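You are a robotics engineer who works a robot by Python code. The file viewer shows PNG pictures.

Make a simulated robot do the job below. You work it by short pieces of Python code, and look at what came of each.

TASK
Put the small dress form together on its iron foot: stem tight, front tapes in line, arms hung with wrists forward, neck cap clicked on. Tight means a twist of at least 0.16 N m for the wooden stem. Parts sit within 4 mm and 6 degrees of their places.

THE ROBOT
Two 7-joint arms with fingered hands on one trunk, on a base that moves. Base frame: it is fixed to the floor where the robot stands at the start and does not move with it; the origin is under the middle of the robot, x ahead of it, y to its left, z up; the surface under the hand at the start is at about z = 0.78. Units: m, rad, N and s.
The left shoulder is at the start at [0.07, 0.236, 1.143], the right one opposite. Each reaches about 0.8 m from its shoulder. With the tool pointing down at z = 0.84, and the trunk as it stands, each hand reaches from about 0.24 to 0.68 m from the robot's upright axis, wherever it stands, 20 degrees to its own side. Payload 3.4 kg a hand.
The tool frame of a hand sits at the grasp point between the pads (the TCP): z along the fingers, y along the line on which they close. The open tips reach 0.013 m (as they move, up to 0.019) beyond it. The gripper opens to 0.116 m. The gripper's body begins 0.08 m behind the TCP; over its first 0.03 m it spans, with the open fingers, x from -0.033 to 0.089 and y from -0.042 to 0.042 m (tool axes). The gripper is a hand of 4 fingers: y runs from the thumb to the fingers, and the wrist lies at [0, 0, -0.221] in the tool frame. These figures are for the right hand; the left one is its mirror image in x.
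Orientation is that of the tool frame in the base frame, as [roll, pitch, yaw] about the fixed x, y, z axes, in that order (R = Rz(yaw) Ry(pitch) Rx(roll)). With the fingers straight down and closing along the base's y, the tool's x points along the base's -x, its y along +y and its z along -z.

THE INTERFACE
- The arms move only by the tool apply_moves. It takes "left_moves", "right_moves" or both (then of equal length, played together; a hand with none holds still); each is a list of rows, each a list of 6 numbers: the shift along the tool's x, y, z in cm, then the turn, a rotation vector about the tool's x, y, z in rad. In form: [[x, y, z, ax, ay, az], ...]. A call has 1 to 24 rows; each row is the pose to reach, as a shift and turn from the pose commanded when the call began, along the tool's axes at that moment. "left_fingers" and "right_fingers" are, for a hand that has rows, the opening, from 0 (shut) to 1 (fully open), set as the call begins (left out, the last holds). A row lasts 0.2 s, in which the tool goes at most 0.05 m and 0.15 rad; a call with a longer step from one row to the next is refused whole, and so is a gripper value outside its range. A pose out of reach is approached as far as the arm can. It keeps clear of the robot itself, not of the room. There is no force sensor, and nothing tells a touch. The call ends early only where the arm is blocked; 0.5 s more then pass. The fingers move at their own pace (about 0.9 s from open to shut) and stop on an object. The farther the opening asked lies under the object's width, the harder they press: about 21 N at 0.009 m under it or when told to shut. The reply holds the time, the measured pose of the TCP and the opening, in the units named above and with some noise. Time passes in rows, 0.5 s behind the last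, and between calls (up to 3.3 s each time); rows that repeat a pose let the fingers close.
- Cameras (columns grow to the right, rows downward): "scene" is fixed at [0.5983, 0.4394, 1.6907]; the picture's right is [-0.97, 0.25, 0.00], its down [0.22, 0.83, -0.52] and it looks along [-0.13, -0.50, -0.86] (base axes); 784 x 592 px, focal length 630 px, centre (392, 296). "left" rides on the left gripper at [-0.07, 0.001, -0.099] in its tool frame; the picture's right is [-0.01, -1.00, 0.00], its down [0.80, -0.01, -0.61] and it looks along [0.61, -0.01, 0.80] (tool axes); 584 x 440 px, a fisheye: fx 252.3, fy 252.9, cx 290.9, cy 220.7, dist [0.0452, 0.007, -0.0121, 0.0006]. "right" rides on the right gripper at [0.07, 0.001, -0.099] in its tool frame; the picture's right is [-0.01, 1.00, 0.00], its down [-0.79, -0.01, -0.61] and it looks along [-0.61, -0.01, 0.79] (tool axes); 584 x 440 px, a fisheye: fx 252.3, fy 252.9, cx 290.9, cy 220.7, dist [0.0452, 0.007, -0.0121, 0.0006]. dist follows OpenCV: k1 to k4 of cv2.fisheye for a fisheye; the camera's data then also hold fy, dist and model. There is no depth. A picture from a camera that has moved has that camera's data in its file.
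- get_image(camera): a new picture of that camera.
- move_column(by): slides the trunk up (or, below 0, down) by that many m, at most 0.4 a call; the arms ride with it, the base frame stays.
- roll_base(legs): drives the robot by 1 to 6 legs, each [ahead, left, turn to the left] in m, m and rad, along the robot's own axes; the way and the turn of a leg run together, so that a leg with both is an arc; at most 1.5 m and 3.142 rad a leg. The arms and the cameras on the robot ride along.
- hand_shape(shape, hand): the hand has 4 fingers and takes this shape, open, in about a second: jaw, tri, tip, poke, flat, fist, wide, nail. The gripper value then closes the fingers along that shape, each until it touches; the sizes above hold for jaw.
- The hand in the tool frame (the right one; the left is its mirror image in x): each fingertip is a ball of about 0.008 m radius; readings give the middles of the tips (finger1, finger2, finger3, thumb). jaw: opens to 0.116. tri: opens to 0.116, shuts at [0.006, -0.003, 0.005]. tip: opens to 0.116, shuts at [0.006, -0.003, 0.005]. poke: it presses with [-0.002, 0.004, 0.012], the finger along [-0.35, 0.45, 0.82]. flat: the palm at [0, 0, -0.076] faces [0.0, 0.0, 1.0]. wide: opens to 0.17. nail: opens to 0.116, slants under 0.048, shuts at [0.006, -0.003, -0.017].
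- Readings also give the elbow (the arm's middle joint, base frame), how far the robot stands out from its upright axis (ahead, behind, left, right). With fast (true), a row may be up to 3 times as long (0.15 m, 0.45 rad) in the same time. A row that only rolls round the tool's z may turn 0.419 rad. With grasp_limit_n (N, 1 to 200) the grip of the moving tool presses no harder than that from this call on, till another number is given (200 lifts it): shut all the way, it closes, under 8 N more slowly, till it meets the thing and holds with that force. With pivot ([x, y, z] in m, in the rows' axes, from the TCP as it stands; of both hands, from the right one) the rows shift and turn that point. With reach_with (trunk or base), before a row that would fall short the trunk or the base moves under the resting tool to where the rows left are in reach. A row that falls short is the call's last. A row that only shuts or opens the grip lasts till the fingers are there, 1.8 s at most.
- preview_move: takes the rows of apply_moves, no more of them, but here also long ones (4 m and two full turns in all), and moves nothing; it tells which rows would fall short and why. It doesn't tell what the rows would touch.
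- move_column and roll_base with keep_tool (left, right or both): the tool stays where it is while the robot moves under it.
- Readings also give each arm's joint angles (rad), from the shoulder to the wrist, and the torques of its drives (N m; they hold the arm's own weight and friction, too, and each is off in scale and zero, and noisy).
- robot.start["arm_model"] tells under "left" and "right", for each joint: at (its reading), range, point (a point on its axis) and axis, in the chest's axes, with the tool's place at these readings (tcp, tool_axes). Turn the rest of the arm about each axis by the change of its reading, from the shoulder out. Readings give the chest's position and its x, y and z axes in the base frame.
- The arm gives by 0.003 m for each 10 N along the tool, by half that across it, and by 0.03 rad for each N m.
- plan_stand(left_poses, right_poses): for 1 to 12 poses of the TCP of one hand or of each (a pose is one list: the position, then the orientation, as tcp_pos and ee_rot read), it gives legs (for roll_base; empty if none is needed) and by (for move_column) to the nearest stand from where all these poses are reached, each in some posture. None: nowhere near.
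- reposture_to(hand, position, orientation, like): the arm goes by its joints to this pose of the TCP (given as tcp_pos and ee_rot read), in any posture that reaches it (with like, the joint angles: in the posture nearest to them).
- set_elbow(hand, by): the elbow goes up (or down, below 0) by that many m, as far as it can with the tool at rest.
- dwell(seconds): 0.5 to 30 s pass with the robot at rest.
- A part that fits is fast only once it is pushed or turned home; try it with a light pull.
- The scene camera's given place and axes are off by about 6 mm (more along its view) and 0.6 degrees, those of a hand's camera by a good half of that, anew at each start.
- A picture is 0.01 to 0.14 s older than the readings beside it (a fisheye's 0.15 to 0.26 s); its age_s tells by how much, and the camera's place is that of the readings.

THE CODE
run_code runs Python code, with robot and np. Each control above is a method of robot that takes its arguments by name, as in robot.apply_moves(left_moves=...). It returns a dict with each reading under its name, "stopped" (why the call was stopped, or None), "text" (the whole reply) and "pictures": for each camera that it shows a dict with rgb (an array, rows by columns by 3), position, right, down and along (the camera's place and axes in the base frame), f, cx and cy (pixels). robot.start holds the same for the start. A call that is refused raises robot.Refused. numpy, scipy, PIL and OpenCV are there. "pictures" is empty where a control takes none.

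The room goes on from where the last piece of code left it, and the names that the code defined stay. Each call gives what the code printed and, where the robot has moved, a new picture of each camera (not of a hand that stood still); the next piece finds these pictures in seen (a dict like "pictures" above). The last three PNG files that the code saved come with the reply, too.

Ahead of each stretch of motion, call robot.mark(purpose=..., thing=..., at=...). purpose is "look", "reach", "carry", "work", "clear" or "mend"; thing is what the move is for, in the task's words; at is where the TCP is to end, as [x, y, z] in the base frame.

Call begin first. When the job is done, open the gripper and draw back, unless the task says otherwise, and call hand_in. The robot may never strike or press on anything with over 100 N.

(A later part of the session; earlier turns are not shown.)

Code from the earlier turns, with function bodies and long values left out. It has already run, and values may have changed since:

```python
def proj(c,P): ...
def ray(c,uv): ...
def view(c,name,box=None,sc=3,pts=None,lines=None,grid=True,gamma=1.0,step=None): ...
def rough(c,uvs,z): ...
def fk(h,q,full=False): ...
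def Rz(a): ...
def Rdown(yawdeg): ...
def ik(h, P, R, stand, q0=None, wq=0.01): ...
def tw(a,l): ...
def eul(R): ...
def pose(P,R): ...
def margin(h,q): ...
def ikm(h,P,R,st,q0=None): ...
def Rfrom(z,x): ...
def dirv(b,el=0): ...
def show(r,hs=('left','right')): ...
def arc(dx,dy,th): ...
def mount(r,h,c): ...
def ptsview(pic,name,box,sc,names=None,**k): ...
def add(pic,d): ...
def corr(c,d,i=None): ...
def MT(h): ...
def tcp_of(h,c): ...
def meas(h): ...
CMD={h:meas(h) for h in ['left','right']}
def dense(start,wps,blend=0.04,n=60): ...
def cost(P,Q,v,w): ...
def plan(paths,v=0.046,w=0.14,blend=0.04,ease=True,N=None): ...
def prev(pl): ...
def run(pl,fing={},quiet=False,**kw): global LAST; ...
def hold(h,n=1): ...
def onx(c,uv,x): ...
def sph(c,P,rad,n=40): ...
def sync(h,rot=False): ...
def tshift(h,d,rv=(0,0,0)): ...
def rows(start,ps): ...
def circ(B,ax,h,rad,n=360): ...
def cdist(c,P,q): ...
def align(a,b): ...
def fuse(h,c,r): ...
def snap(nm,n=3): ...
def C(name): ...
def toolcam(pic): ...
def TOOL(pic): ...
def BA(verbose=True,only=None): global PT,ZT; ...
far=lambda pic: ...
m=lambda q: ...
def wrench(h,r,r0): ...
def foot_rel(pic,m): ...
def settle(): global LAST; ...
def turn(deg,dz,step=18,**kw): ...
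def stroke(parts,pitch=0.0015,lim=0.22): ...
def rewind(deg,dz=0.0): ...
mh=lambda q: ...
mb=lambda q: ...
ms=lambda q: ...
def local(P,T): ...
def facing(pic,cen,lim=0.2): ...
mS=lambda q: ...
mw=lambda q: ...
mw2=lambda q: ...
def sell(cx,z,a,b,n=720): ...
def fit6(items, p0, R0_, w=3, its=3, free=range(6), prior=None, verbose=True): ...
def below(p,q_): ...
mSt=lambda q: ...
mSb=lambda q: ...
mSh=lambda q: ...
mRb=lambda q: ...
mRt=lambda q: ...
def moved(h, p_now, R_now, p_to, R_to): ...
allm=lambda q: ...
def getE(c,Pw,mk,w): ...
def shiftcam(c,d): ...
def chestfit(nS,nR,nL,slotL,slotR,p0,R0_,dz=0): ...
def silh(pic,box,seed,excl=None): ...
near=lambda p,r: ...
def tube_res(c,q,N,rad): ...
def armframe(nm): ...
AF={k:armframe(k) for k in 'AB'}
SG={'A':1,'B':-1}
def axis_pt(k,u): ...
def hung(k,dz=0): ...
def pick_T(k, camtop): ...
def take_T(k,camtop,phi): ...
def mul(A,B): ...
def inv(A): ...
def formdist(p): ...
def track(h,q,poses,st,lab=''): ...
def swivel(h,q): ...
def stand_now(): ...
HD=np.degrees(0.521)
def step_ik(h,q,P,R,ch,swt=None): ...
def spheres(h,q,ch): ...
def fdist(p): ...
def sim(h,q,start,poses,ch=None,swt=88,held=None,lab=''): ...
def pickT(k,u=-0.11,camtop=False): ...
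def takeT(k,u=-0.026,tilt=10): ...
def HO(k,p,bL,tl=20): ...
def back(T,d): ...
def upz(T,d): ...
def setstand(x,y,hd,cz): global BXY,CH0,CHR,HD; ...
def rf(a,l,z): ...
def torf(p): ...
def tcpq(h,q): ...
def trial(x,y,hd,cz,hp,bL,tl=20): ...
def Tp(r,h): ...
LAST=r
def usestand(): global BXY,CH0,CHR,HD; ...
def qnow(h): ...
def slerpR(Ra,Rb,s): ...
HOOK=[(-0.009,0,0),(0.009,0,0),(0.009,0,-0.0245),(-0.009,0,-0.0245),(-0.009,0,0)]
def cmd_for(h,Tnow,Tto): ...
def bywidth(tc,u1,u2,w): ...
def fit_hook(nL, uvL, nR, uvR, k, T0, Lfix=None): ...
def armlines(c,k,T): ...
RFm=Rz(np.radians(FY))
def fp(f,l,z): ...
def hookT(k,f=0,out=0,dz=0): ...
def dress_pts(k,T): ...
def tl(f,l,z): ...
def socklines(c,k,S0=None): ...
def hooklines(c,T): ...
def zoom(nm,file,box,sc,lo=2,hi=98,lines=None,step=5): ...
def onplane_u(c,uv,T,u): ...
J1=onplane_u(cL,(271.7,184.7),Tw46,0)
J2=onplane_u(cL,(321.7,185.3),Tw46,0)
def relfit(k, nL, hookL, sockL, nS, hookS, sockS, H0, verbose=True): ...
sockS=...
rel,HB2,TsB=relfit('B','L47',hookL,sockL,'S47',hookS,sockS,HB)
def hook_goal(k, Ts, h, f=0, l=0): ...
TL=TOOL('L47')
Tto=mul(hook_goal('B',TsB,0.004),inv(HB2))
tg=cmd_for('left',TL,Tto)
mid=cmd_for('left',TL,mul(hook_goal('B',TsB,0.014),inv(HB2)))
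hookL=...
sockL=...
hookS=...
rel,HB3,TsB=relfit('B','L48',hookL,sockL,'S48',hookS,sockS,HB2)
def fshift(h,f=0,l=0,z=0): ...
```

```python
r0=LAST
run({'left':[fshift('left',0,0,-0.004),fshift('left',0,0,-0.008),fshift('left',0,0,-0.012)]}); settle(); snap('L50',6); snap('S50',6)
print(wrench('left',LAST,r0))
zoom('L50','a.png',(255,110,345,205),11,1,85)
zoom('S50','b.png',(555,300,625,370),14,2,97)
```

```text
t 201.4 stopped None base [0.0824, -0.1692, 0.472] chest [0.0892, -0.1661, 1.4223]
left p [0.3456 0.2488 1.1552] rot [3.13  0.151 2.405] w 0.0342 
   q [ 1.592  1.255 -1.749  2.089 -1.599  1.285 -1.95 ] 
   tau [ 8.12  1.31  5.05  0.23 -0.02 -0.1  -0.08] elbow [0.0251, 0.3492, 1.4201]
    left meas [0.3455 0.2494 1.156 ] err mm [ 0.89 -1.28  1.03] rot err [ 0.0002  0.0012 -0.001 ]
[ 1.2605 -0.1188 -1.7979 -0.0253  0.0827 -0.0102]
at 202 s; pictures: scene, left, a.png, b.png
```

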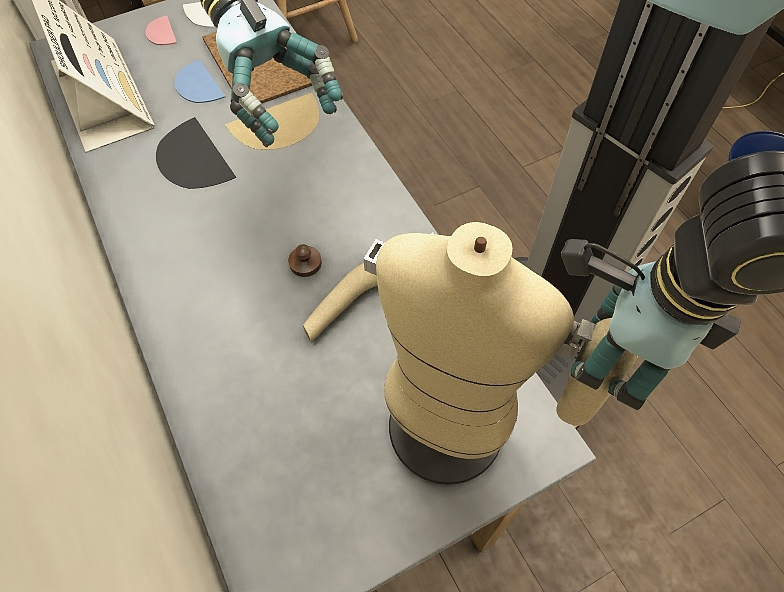

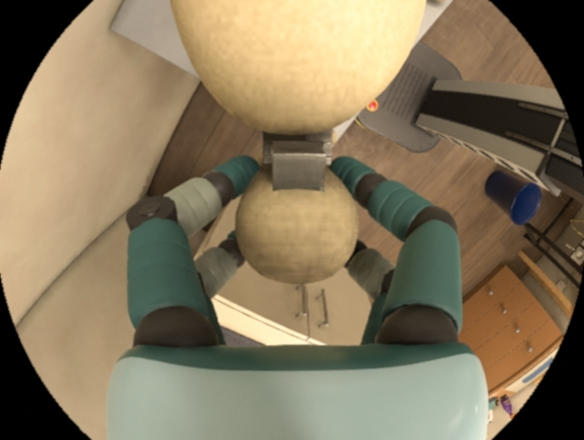

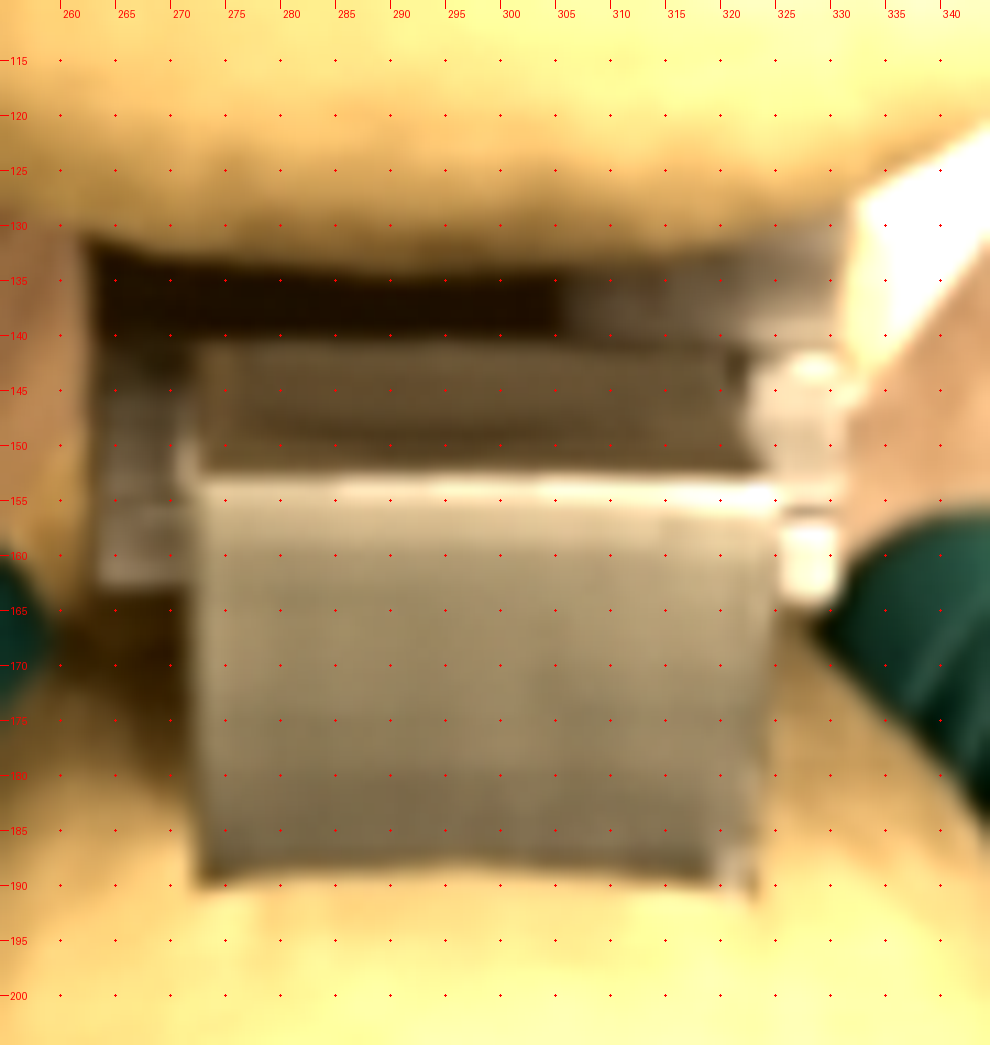

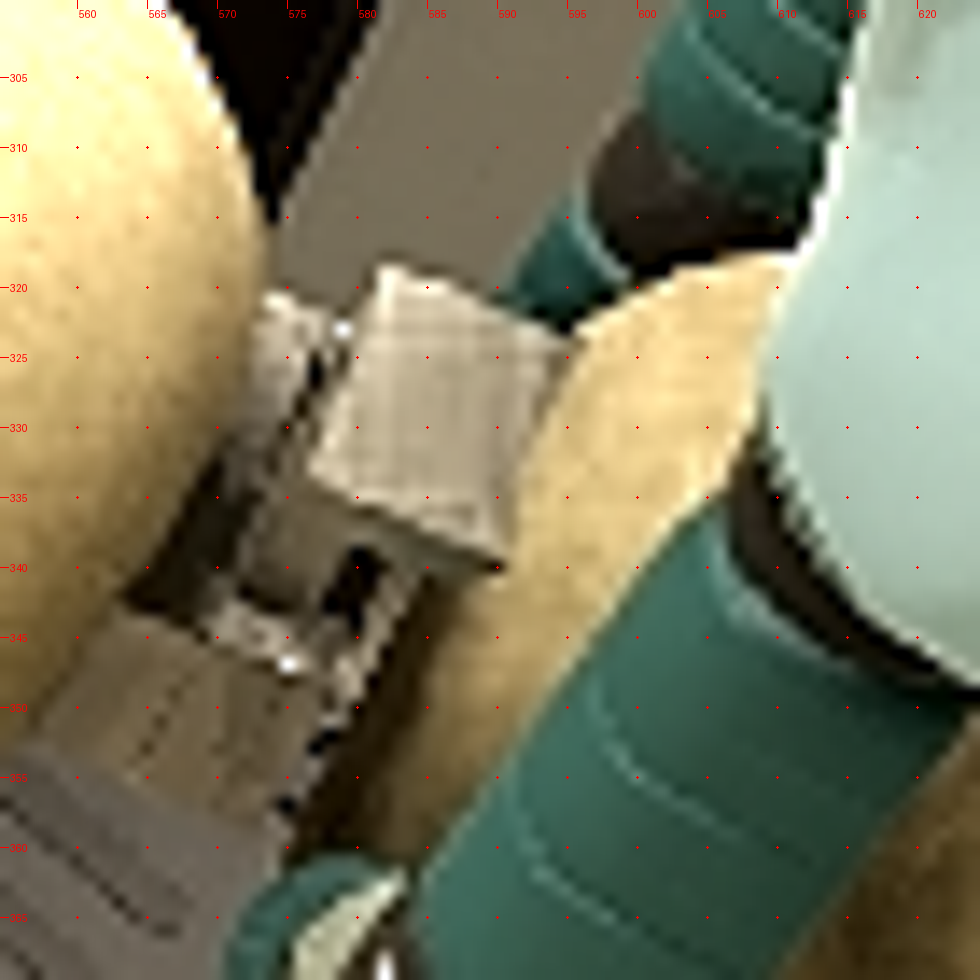

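```python
r0=LAST
run({'left':[fshift('left',0,0,-0.005),fshift('left',0,0,-0.0085),fshift('left',0,0,-0.0105)]}); settle(); snap('L51',6); snap('S51',6)
print(wrench('left',LAST,r0))
zoom('L51','a.png',(250,110,345,205),10,1,85)
zoom('S51','b.png',(555,300,625,370),14,2,97)
```

```text
t 203.2 stopped None base [0.0824, -0.1692, 0.472] chest [0.0891, -0.1663, 1.4223]
left p [0.3443 0.2494 1.1465] rot [3.13  0.151 2.405] w 0.0342 
   q [ 1.571  1.25  -1.758  2.08  -1.62   1.26  -1.951] 
   tau [ 8.31  0.26  4.86 -0.26  0.07 -0.07 -0.06] elbow [0.0253, 0.3493, 1.4175]
    left meas [0.3443 0.2506 1.1453] err mm [-0.38 -0.08  0.85] rot err [ 0.0011  0.0009 -0.0011]
[ 0.7509  0.4099  2.08   -0.0385  0.2651 -0.0181]
at 204 s; pictures: scene, left, a.png, b.png
```

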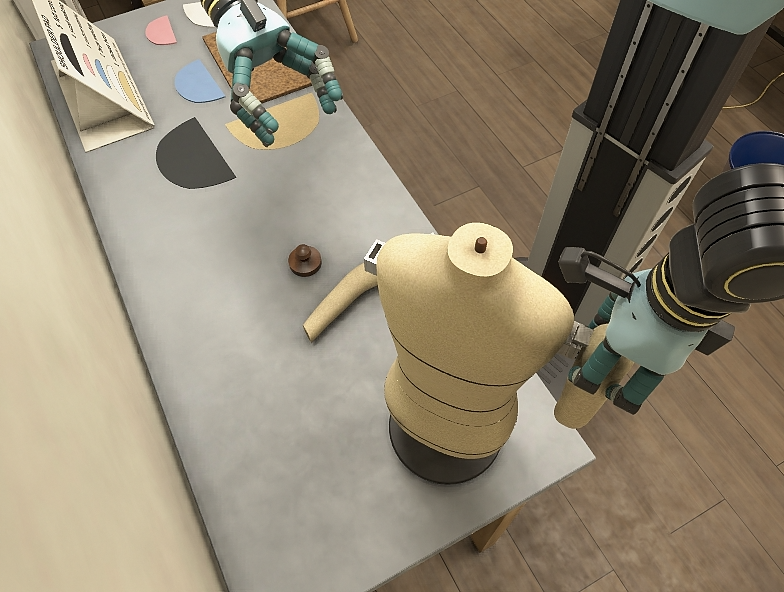

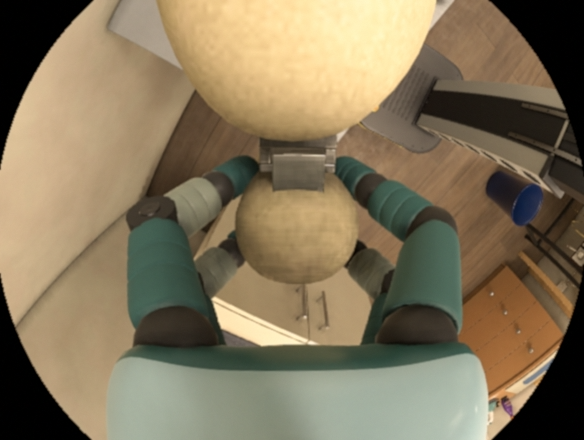

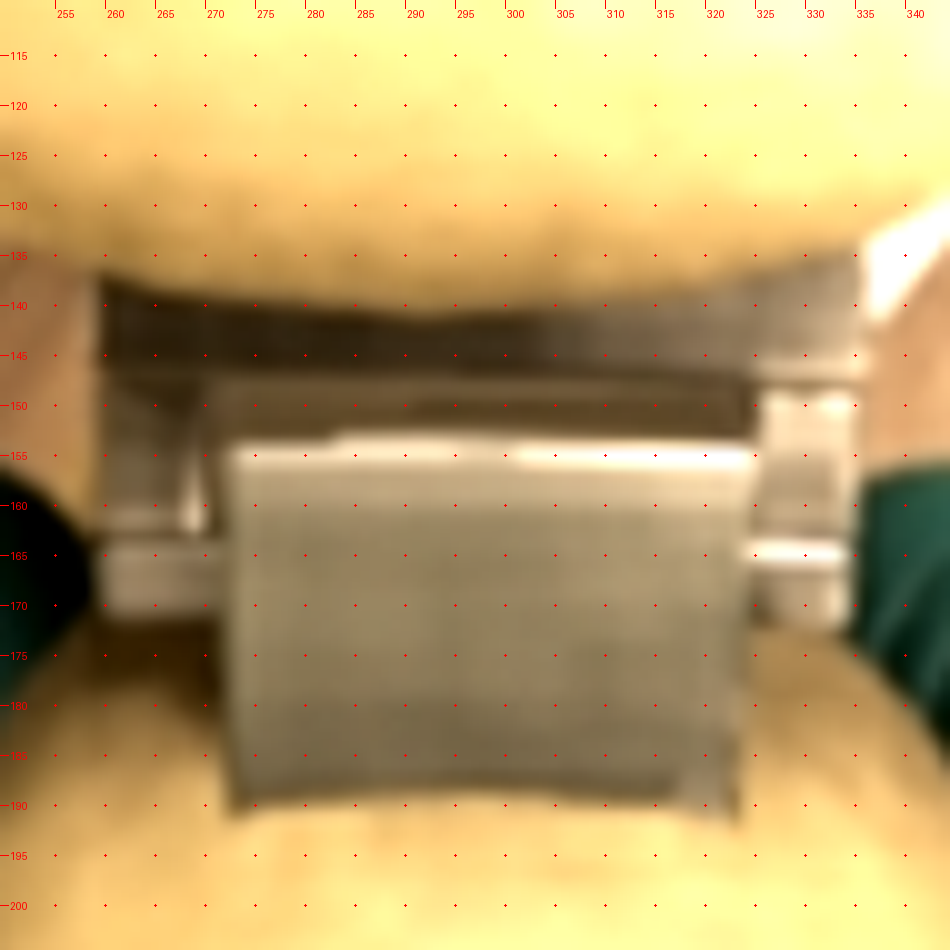

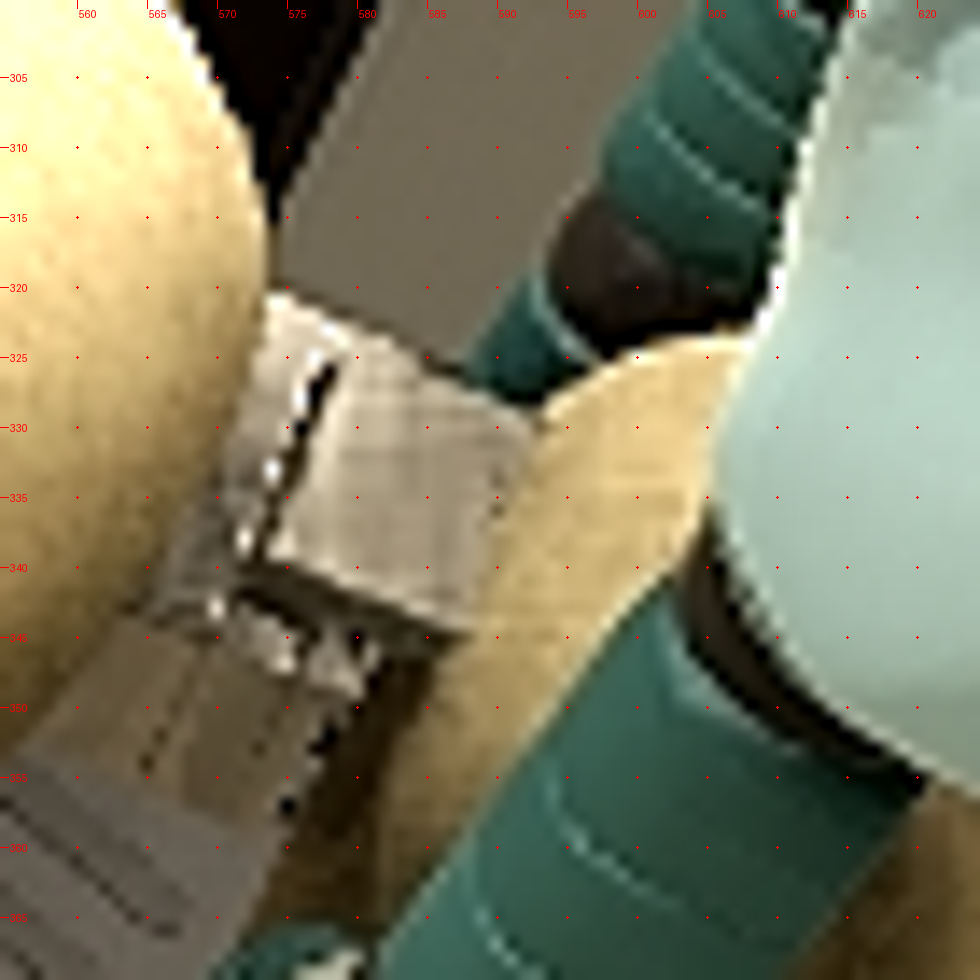

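```python
tg=back(CMD['left'],0.075)
robot.mark(purpose='clear',thing="the form's right arm",at=tg[0].tolist())
run(hold('left',1),{'left':0.68},quiet=True)
run(plan({'left':[tg]},v=0.035)); settle(); snap('L52',6); snap('S52',6); snap('R52',3)
view(C('L52'),'a.png',box=(200,30,400,230),sc=5)
view(C('S52'),'b.png',box=(500,270,680,450),sc=5.5)
```

```text
t 206.3 stopped None base [0.0824, -0.1692, 0.472] chest [0.0889, -0.1663, 1.4223]
left p [0.3345 0.2573 1.2204] rot [3.13  0.151 2.405] w 0.0768 
   q [ 1.681  1.314 -1.635  2.121 -1.478  1.445 -1.976] 
   tau [ 8.49 -0.64  4.88 -0.87  0.09 -0.09 -0.03] elbow [0.0072, 0.3467, 1.4318]
    left meas [0.3342 0.2568 1.2196] err mm [-1.27 -0.92  1.03] rot err [ 0.0001  0.0016 -0.0019]
at 207 s; pictures: scene, left, a.png, b.png
```

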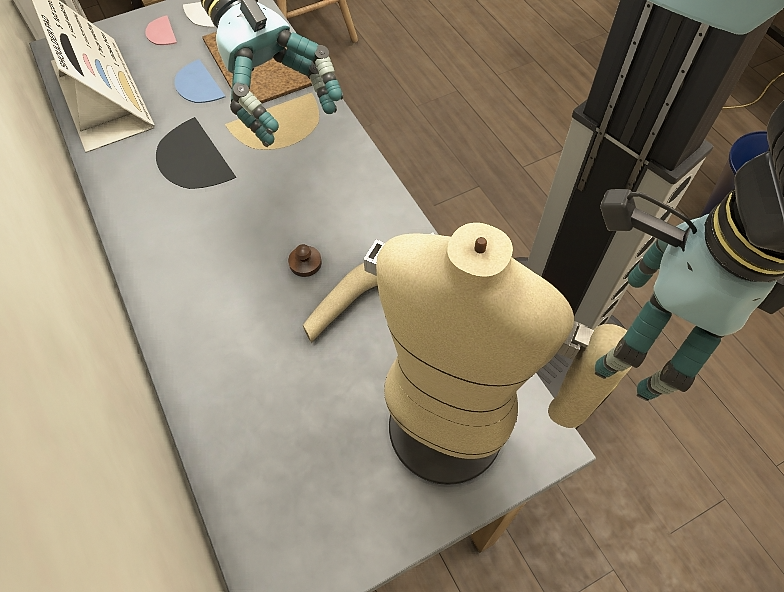

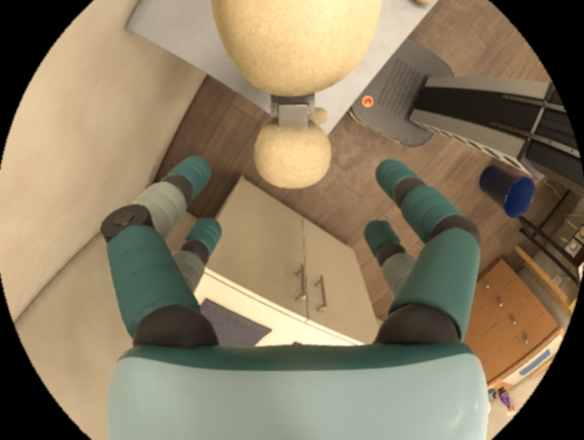

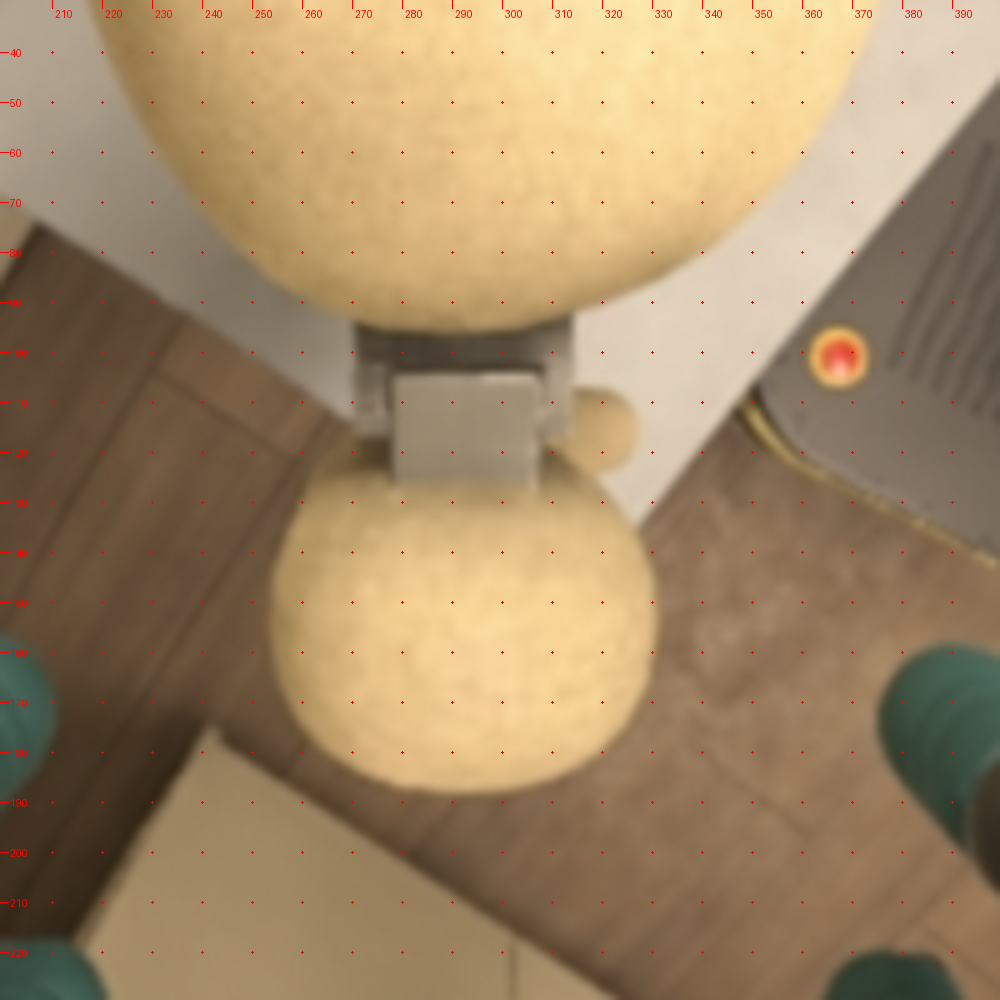

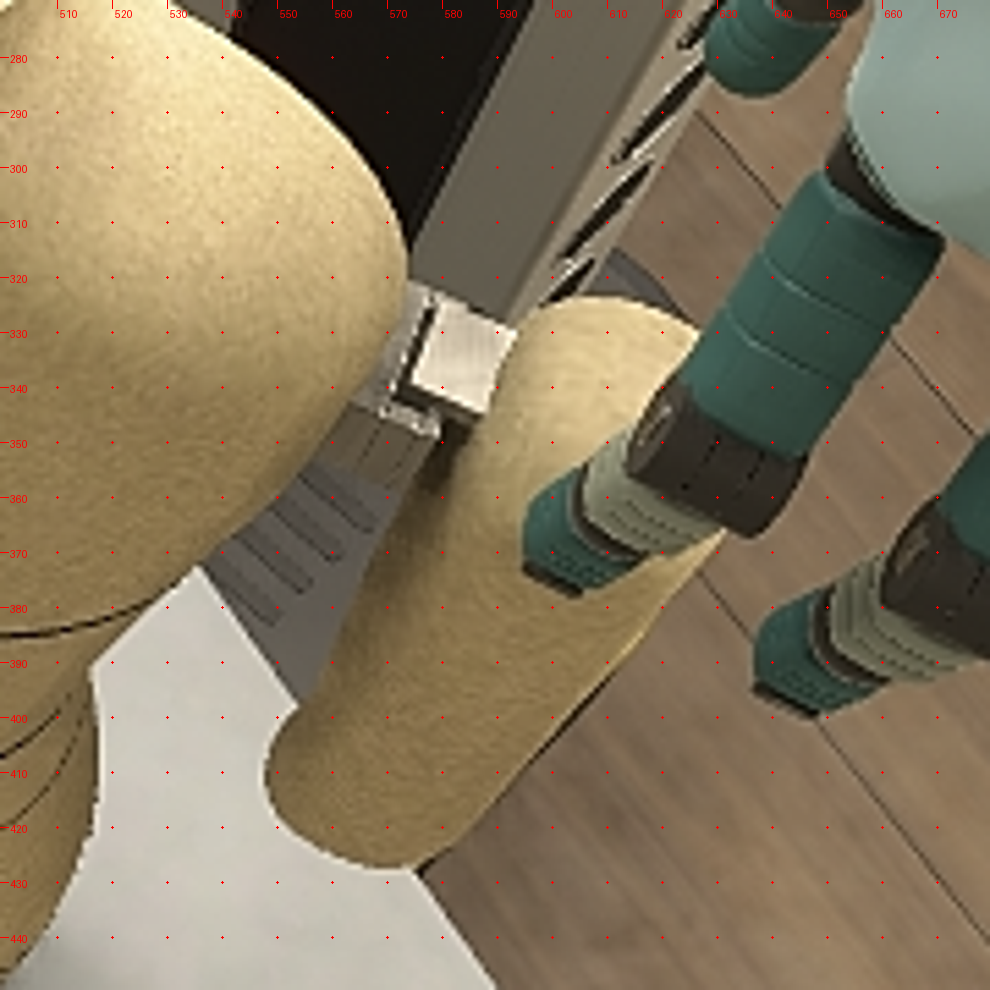

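```python
usestand()
TpA=pickT('A'); GA=mul(AF['A'],TpA); print(GA)
wp=[('above',upz(GA,0.075))]
sim('right',qnow('right'),CMD['right'],wp+[('pick',GA)],swt=100)
pl=plan({'right':[p for _,p in wp]}); r=prev(pl)
assert 'every row is in reach' in r['text']
robot.mark(purpose='reach',thing="the form's left arm",at=GA[0].tolist())
run(pl,{'right':0.68}); settle(); snap('R53',4); snap('S53',3)
c=C('R53'); T=AF['A']
def lying(c,k,T):
    sg=SG[k]
    return [proj(c,[T[0]+T[1]@np.array(p) for p in [(0,0.031*sg,-0.012),(-0.0075,0.031*sg,-0.14),(0.042,0.031*sg,-0.265)]]),proj(c,[T[0]+T[1]@np.array(p) for p in HOOK])]
view(c,'a.png',box=(150,0,450,300),sc=3.5,lines=lying(c,'A',T))
```

```text
(array([ 0.4808, -0.123 ,  0.8037]), array([[ 0.981 ,  0.1924, -0.0243],
       [ 0.1923, -0.9813, -0.0058],
       [-0.025 ,  0.001 , -0.9997]]))
   r above     err 0.000 0.00 marg 0.54 j3 form 0.123 fing wall 0.21  q [ 1.09  0.54 -2.03  1.54 -2.03  0.91 -0.04] sw -100
   r pick      err 0.000 0.00 marg 0.54 j3 form 0.123 fing wall 0.28  q [ 0.92  0.38 -2.02  1.18 -2.01  0.77 -0.17] sw -101
14 rows; every row is in reach
right fingertips at the last pose, as now bent (base frame): [[0.509, -0.166, 0.873], [0.471, -0.172, 0.874], [0.455, -0.086, 0.874], [0.492, -0.079, 0.873]]
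t 210.7 stopped None base [0.0824, -0.1692, 0.472] chest [0.0887, -0.1643, 1.421]
right p [ 0.4814 -0.1248  0.8796] rot [3.136 0.025 0.195] w 0.0795 
   q [ 1.133  0.539 -2.077  1.559 -2.021  0.887 -0.014] 
   tau [ 9.77  1.28  4.95  1.96  0.15 -0.23 -0.08] elbow [0.5032, -0.3502, 1.3025]
    right meas [ 0.4808 -0.1249  0.8796] err mm [ 0.05 -1.82  0.92] rot err [-0.0024  0.0023  0.0003]
at 211 s; pictures: scene, right, a.png
```

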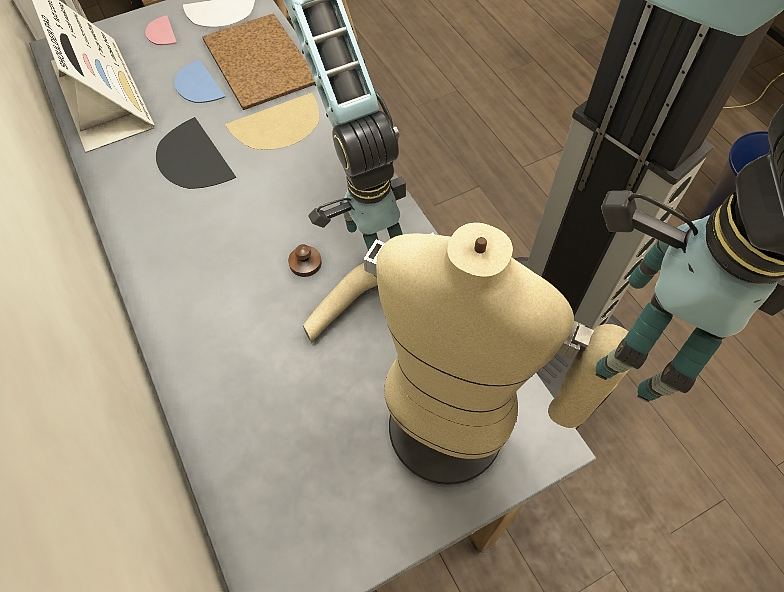

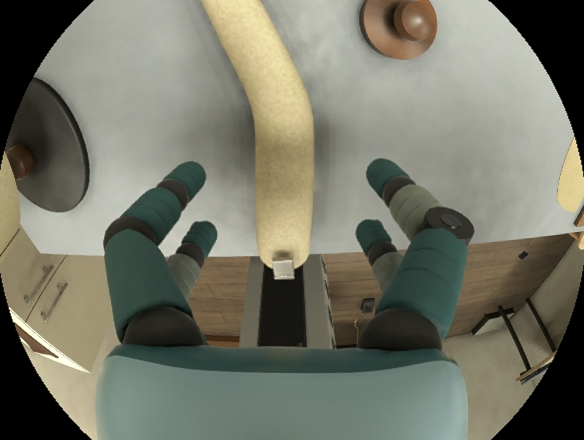

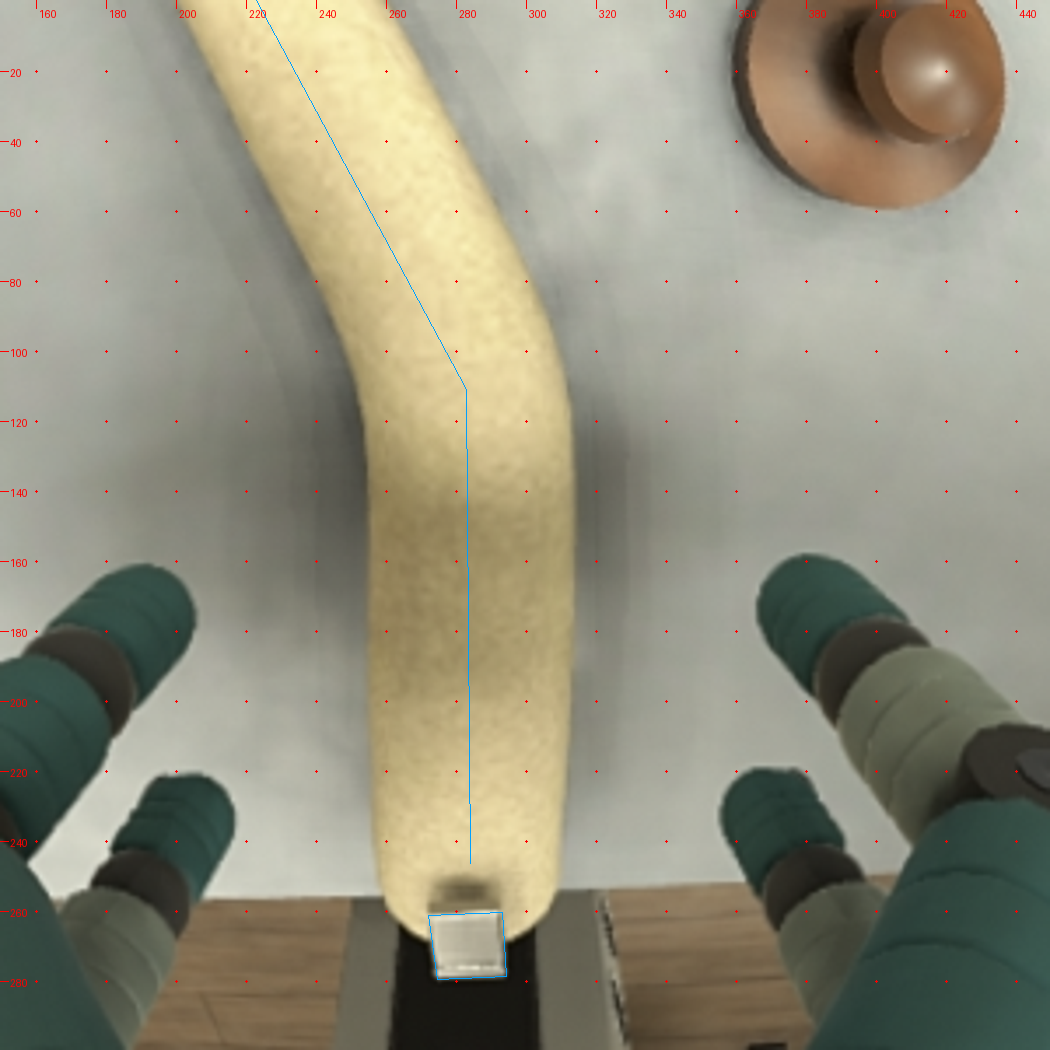

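```python
P=GA[0]-GA[1][:,1]*0.001+np.array([0,0,-0.0015])
run(plan({'right':[(P,GA[1])]},v=0.035),quiet=True)
run(hold('right',1),{'right':0.0}); settle(); snap('R54',4)
print(LAST['right_fingertips'],LAST['right_width'])
TA_R=mul(inv(AF['A']),TOOL('R54')); print(TA_R)
view(C('R54'),'a.png',box=(150,80,450,380),sc=3,lines=lying(C('R54'),'A',AF['A']))
assert 0.034<LAST['right_width']<0.046
robot.mark(purpose='carry',thing="the form's left arm",at=[0.54,-0.09,1.13])
run(plan({'right':[upz(CMD['right'],0.05)]},v=0.03)); settle(); snap('R55',3)
print(LAST['right_fingertips'])
```

```text
t 214.8 stopped None base [0.0824, -0.1692, 0.472] chest [0.0887, -0.1641, 1.421]
right p [ 0.4806 -0.1251  0.8021] rot [3.136 0.025 0.196] w 0.0374 
   q [ 0.946  0.38  -2.072  1.197 -1.99   0.747 -0.138] 
   tau [ 9.52  0.08  4.02  1.38  0.13 -0.19 -0.07] elbow [0.4721, -0.3201, 1.2556]
    right meas [ 0.481  -0.1246  0.8002] err mm [ 0.4  -2.54 -1.96] rot err [-0.0039 -0.0005 -0.0011]
[[0.0188, 0.0259, 0.0051], [-0.019, 0.0279, 0.005], [-0.0188, -0.0271, 0.0045], [0.0177, -0.0245, 0.0039]] 0.0374
(array([-0.0075,  0.0315, -0.1097]), array([[-0.0394, -0.9992, -0.0042],
       [ 0.0001, -0.0042,  1.    ],
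       [-0.9992,  0.0394,  0.0003]]))
t 216.3 stopped None base [0.0824, -0.1692, 0.472] chest [0.0887, -0.1644, 1.4209]
right p [ 0.4797 -0.1244  0.8514] rot [3.138 0.023 0.196] w 0.0374 
   q [ 1.061  0.49  -2.066  1.445 -2.032  0.845 -0.045] 
   tau [10.22  0.49  5.    1.53  0.12 -0.13 -0.08] elbow [0.4947, -0.3453, 1.2872]
    right meas [ 0.4802 -0.1243  0.8513] err mm [-0.41 -2.21 -0.82] rot err [-0.0028 -0.0011  0.0012]
[[0.0188, 0.0259, 0.0051], [-0.019, 0.0279, 0.005], [-0.0188, -0.0271, 0.0045], [0.0177, -0.0245, 0.0039]]
at 217 s; pictures: scene, right, a.png
```

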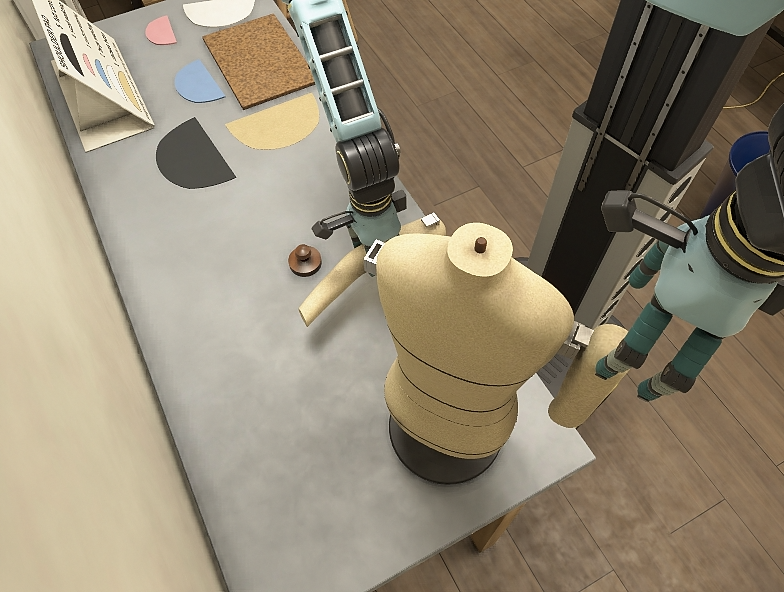

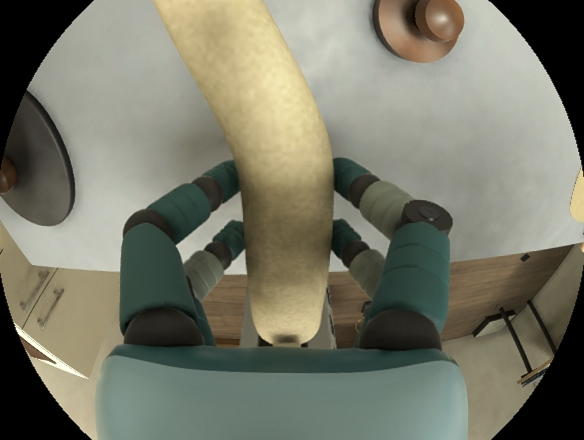

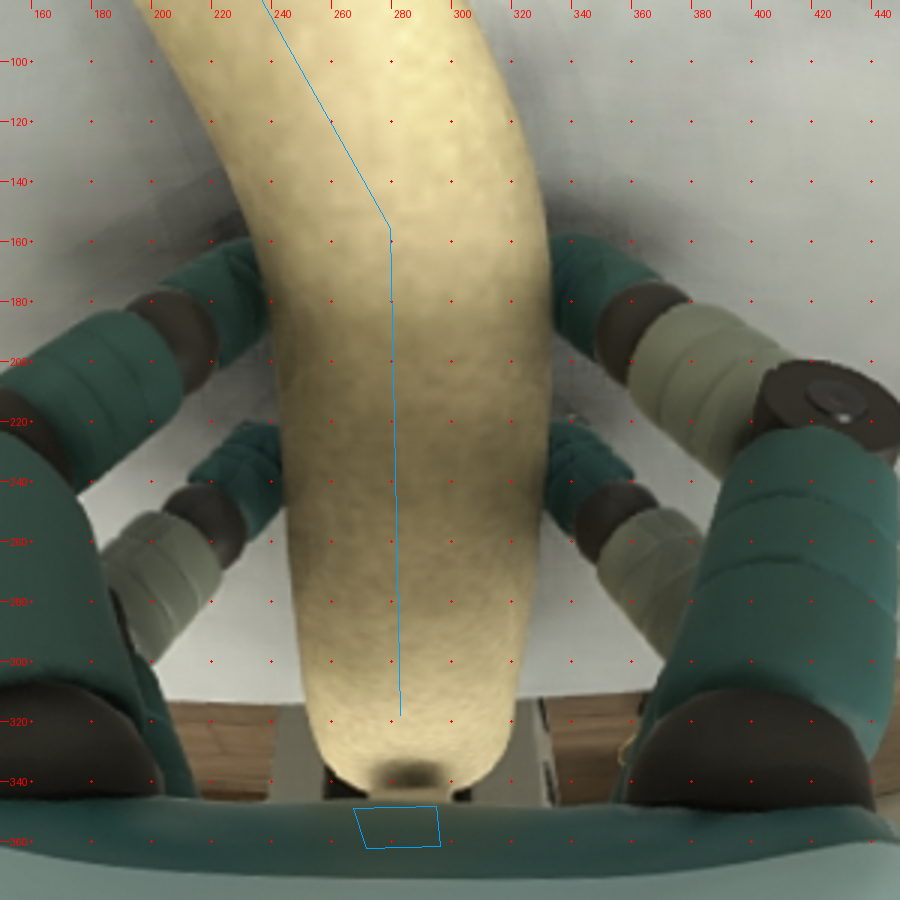

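```python
usestand()
HfA=HO('A',rf(0.44,-0.11,1.24),HD+85,28)
Rt_=takeT('A',tilt=9.5)[1]; HAdes=(np.array([-0.0392,0.0,-0.0190]),Rt_.T)   # hook frame in left tool
TkA=mul(HfA,inv(HAdes)); pre=back(TkA,0.075)
wr_=[('hand',mul(HfA,TA_R))]
wl_=[('v0',(rf(0.385,0.24,1.30),slerpR(CMD['left'][1],pre[1],0.15))),('via',(rf(0.385,0.13,1.335),slerpR(CMD['left'][1],pre[1],0.5))),('pre',pre)]
sim('right',qnow('right'),CMD['right'],wr_,held=('A',TA_R),swt=100)
sim('left',qnow('left'),CMD['left'],wl_+[('take',TkA)],swt=85)
pl=plan({'right':[p for _,p in wr_],'left':[p for _,p in wl_]}); r=prev(pl)
for Tr,Tl in zip(pl['right'],pl['left']):
    Td=mul(Tr,inv(TA_R)); print(torf(Tl[0]).round(3),round(fdist(Tl[0]),3),'ball-left tcp',round(np.linalg.norm(dress_pts('A',Td)[0][0]-Tl[0]),3),'cap',round(min(np.linalg.norm(p-[0.593,-0.189,0.80])-r_ for p,r_,_ in dress_pts('A',Td)),3))
```

```text
r hand      err 0.000 0.00 marg 0.55 j3 form 0.123 fing wall 0.23 dress form 0.096 ahead 0.26 low 0.838 q [ 1.15  1.2  -1.67  1.82 -0.54  0.71 -0.08] sw -100
   l v0        err 0.000 0.00 marg 0.32 j4 form 0.066 tip wall 0.39  q [ 1.68  1.33 -1.36  2.19 -1.27  1.6  -1.94] sw 84
   l via       err 0.000 0.00 marg 0.32 j4 form 0.076 tip wall 0.40  q [ 1.72  1.08 -1.34  2.15 -1.16  1.46 -1.87] sw 85
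   l pre       err 0.000 0.00 marg 0.39 j4 form 0.047 tip wall 0.30  q [ 1.5   0.56 -1.44  1.77 -1.3   1.09 -2.09] sw 84
   l take      err 0.000 0.00 marg 0.77 j4 form 0.077 fore wall 0.29  q [ 1.42  0.42 -1.54  1.68 -1.41  0.97 -2.07] sw 85
14 rows; every row is in reach
left fingertips at the last pose, as now bent (base frame): [[0.552, -0.006, 1.269], [0.54, 0.022, 1.246], [0.451, -0.014, 1.246], [0.464, -0.041, 1.269]]
right fingertips at the last pose, as now bent (base frame): [[0.504, -0.108, 1.11], [0.497, -0.091, 1.144], [0.548, -0.072, 1.142], [0.552, -0.09, 1.11]]
[0.413 0.26  1.234] 0.083 ball-left tcp 0.532 cap 0.103
[0.401 0.252 1.262] 0.103 ball-left tcp 0.514 cap 0.109
[0.391 0.239 1.288] 0.122 ball-left tcp 0.493 cap 0.114
[0.385 0.215 1.307] 0.117 ball-left tcp 0.462 cap 0.121
[0.385 0.185 1.317] 0.109 ball-left tcp 0.423 cap 0.129
[0.385 0.155 1.326] 0.106 ball-left tcp 0.385 cap 0.137
[0.389 0.124 1.328] 0.102 ball-left tcp 0.342 cap 0.138
[0.397 0.095 1.32 ] 0.095 ball-left tcp 0.294 cap 0.141
[0.407 0.068 1.309] 0.09 ball-left tcp 0.245 cap 0.145
[0.416 0.04  1.297] 0.092 ball-left tcp 0.197 cap 0.151
[0.426 0.013 1.285] 0.104 ball-left tcp 0.151 cap 0.158
[ 0.435 -0.015  1.273] 0.121 ball-left tcp 0.107 cap 0.168
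[ 0.442 -0.035  1.265] 0.127 ball-left tcp 0.075 cap 0.177
[ 0.446 -0.045  1.261] 0.13 ball-left tcp 0.06 cap 0.181
at 217 s; pictures: scene
```

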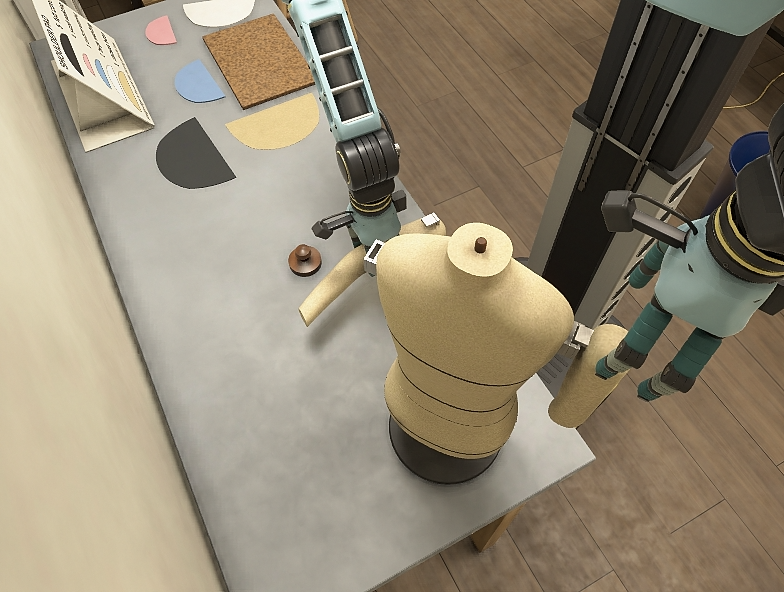

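```python
assert 'every row is in reach' in r['text']
robot.mark(purpose='carry',thing="the form's left arm",at=mul(HfA,TA_R)[0].tolist())
run(pl,{'left':0.72}); settle(); snap('L56',6); snap('R56',4); snap('S56',4)
Tn=mul(TOOL('R56'),inv(TA_R)); print(Tn)
view(C('L56'),'a.png',box=(230,70,360,210),sc=7,step=5,lines=[proj(C('L56'),[Tn[0]+Tn[1]@np.array(p) for p in HOOK])])
```

```text
t 220.9 stopped None base [0.0824, -0.1692, 0.472] chest [0.0899, -0.1666, 1.4215]
right p [ 0.528  -0.0931  1.1286] rot [ 3.063  1.079 -1.268] w 0.0375 
   q [ 1.021  1.215 -1.52   1.834 -0.628  0.733 -0.017] 
   tau [ 7.49  3.03  6.37  2.25  0.68 -0.11 -0.04] elbow [0.4632, -0.5173, 1.3571]
left p [ 0.501  -0.0077  1.259 ] rot [3.141 0.651 1.962] w 0.0813 
   q [ 1.59   0.579 -1.543  1.787 -1.239  1.023 -2.1  ] 
   tau [11.94  1.15  5.59 -0.9   0.09 -0.52 -0.02] elbow [0.2037, 0.3008, 1.425]
    right meas [ 0.5268 -0.0945  1.1285] err mm [ 0.57 -2.65  0.14] rot err [-0.0011 -0.0027  0.004 ]
    left meas [ 0.4992 -0.0074  1.2602] err mm [-0.59 -0.75 -0.41] rot err [0.0033 0.0016 0.0054]
(array([ 0.5254, -0.0691,  1.2401]), array([[ 0.9259, -0.3327, -0.1787],
       [ 0.3777,  0.8172,  0.4355],
       [ 0.0011, -0.4707,  0.8823]]))
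at 221 s; pictures: scene, right, left, a.png
```

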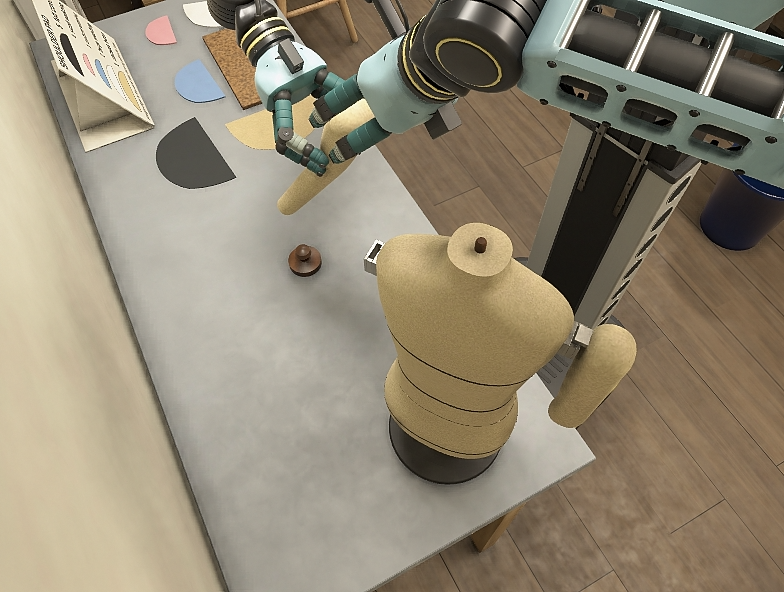

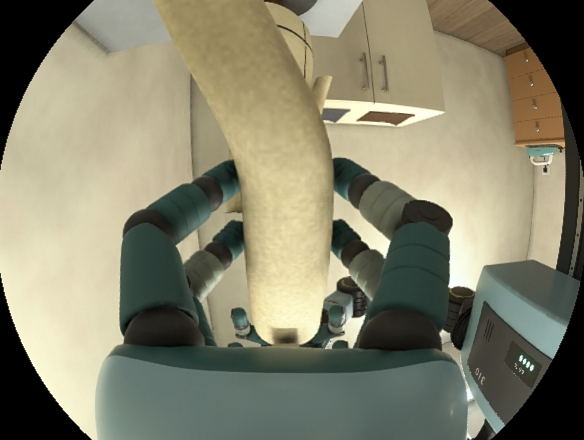

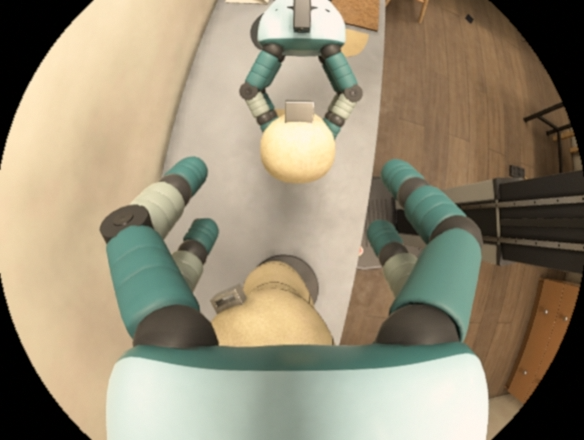

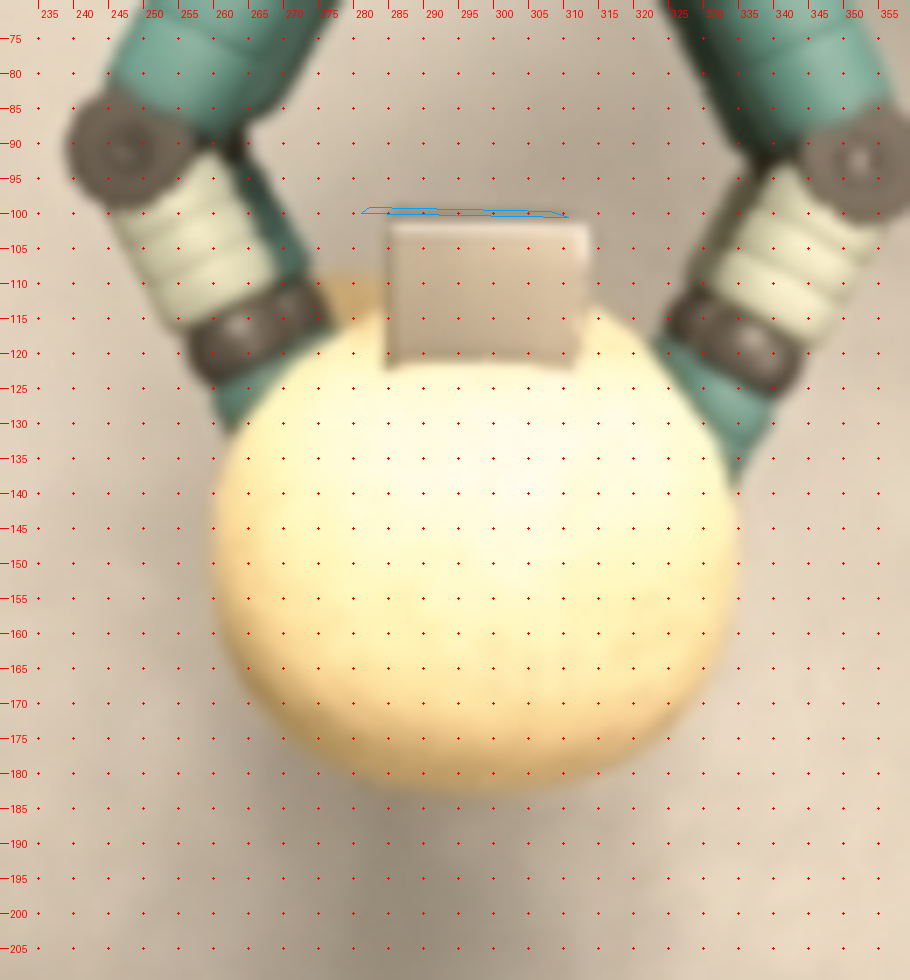

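```python
c=C('L56'); o,d=ray(c,(299.2,101.5)); pr=Tn[0]+Tn[1]@np.array([0,0,-0.0025])
hk=o+d*np.linalg.norm(pr-o); print('corr in arm frame',Tn[1].T@(hk-Tn[0]),'by width',TOOL('L56')[1].T@(bywidth(c,(284.7,101.3),(313.8,101.7),0.018)-hk))
TnA=(hk,Tn[1]); Tk=mul(TnA,inv(HAdes))
tg=cmd_for('left',TOOL('L56'),Tk); print(CMD['left'][1].T@(tg[0]-CMD['left'][0]))
pl=plan({'left':[tg]},v=0.025); r=prev(pl); assert 'every row is in reach' in r['text']
robot.mark(purpose='reach',thing="the form's left arm",at=Tk[0].tolist())
run(pl); settle(); snap('L57',6)
tc=toolcam('L57'); 
view(C('L57'),'a.png',box=(230,110,365,290),sc=6,step=5,lines=[proj(tc,[HAdes[0]+HAdes[1]@np.array(p) for p in HOOK])])
```

```text
corr in arm frame [-0.0021  0.0009 -0.0024] by width [ 0.     -0.0001  0.0004]
[-0.0005 -0.0025  0.0784]
5 rows; every row is in reach
left fingertips at the last pose, as now bent (base frame): [[0.568, -0.051, 1.207], [0.558, -0.022, 1.184], [0.465, -0.06, 1.184], [0.477, -0.088, 1.207]]
t 222.9 stopped None base [0.0824, -0.1692, 0.472] chest [0.0901, -0.1678, 1.4193]
left p [ 0.5156 -0.0519  1.1999] rot [-3.138  0.657  1.955] w 0.0813 
   q [ 1.517  0.429 -1.644  1.707 -1.333  0.881 -2.072] 
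   tau [11.8   1.19  5.74 -0.13  0.13 -0.53 -0.08] elbow [0.2329, 0.271, 1.4019]
    left meas [ 0.5141 -0.0532  1.1989] err mm [-1.48 -0.89  0.21] rot err [-0.0008  0.0052 -0.003 ]
at 223 s; pictures: scene, left, a.png
```

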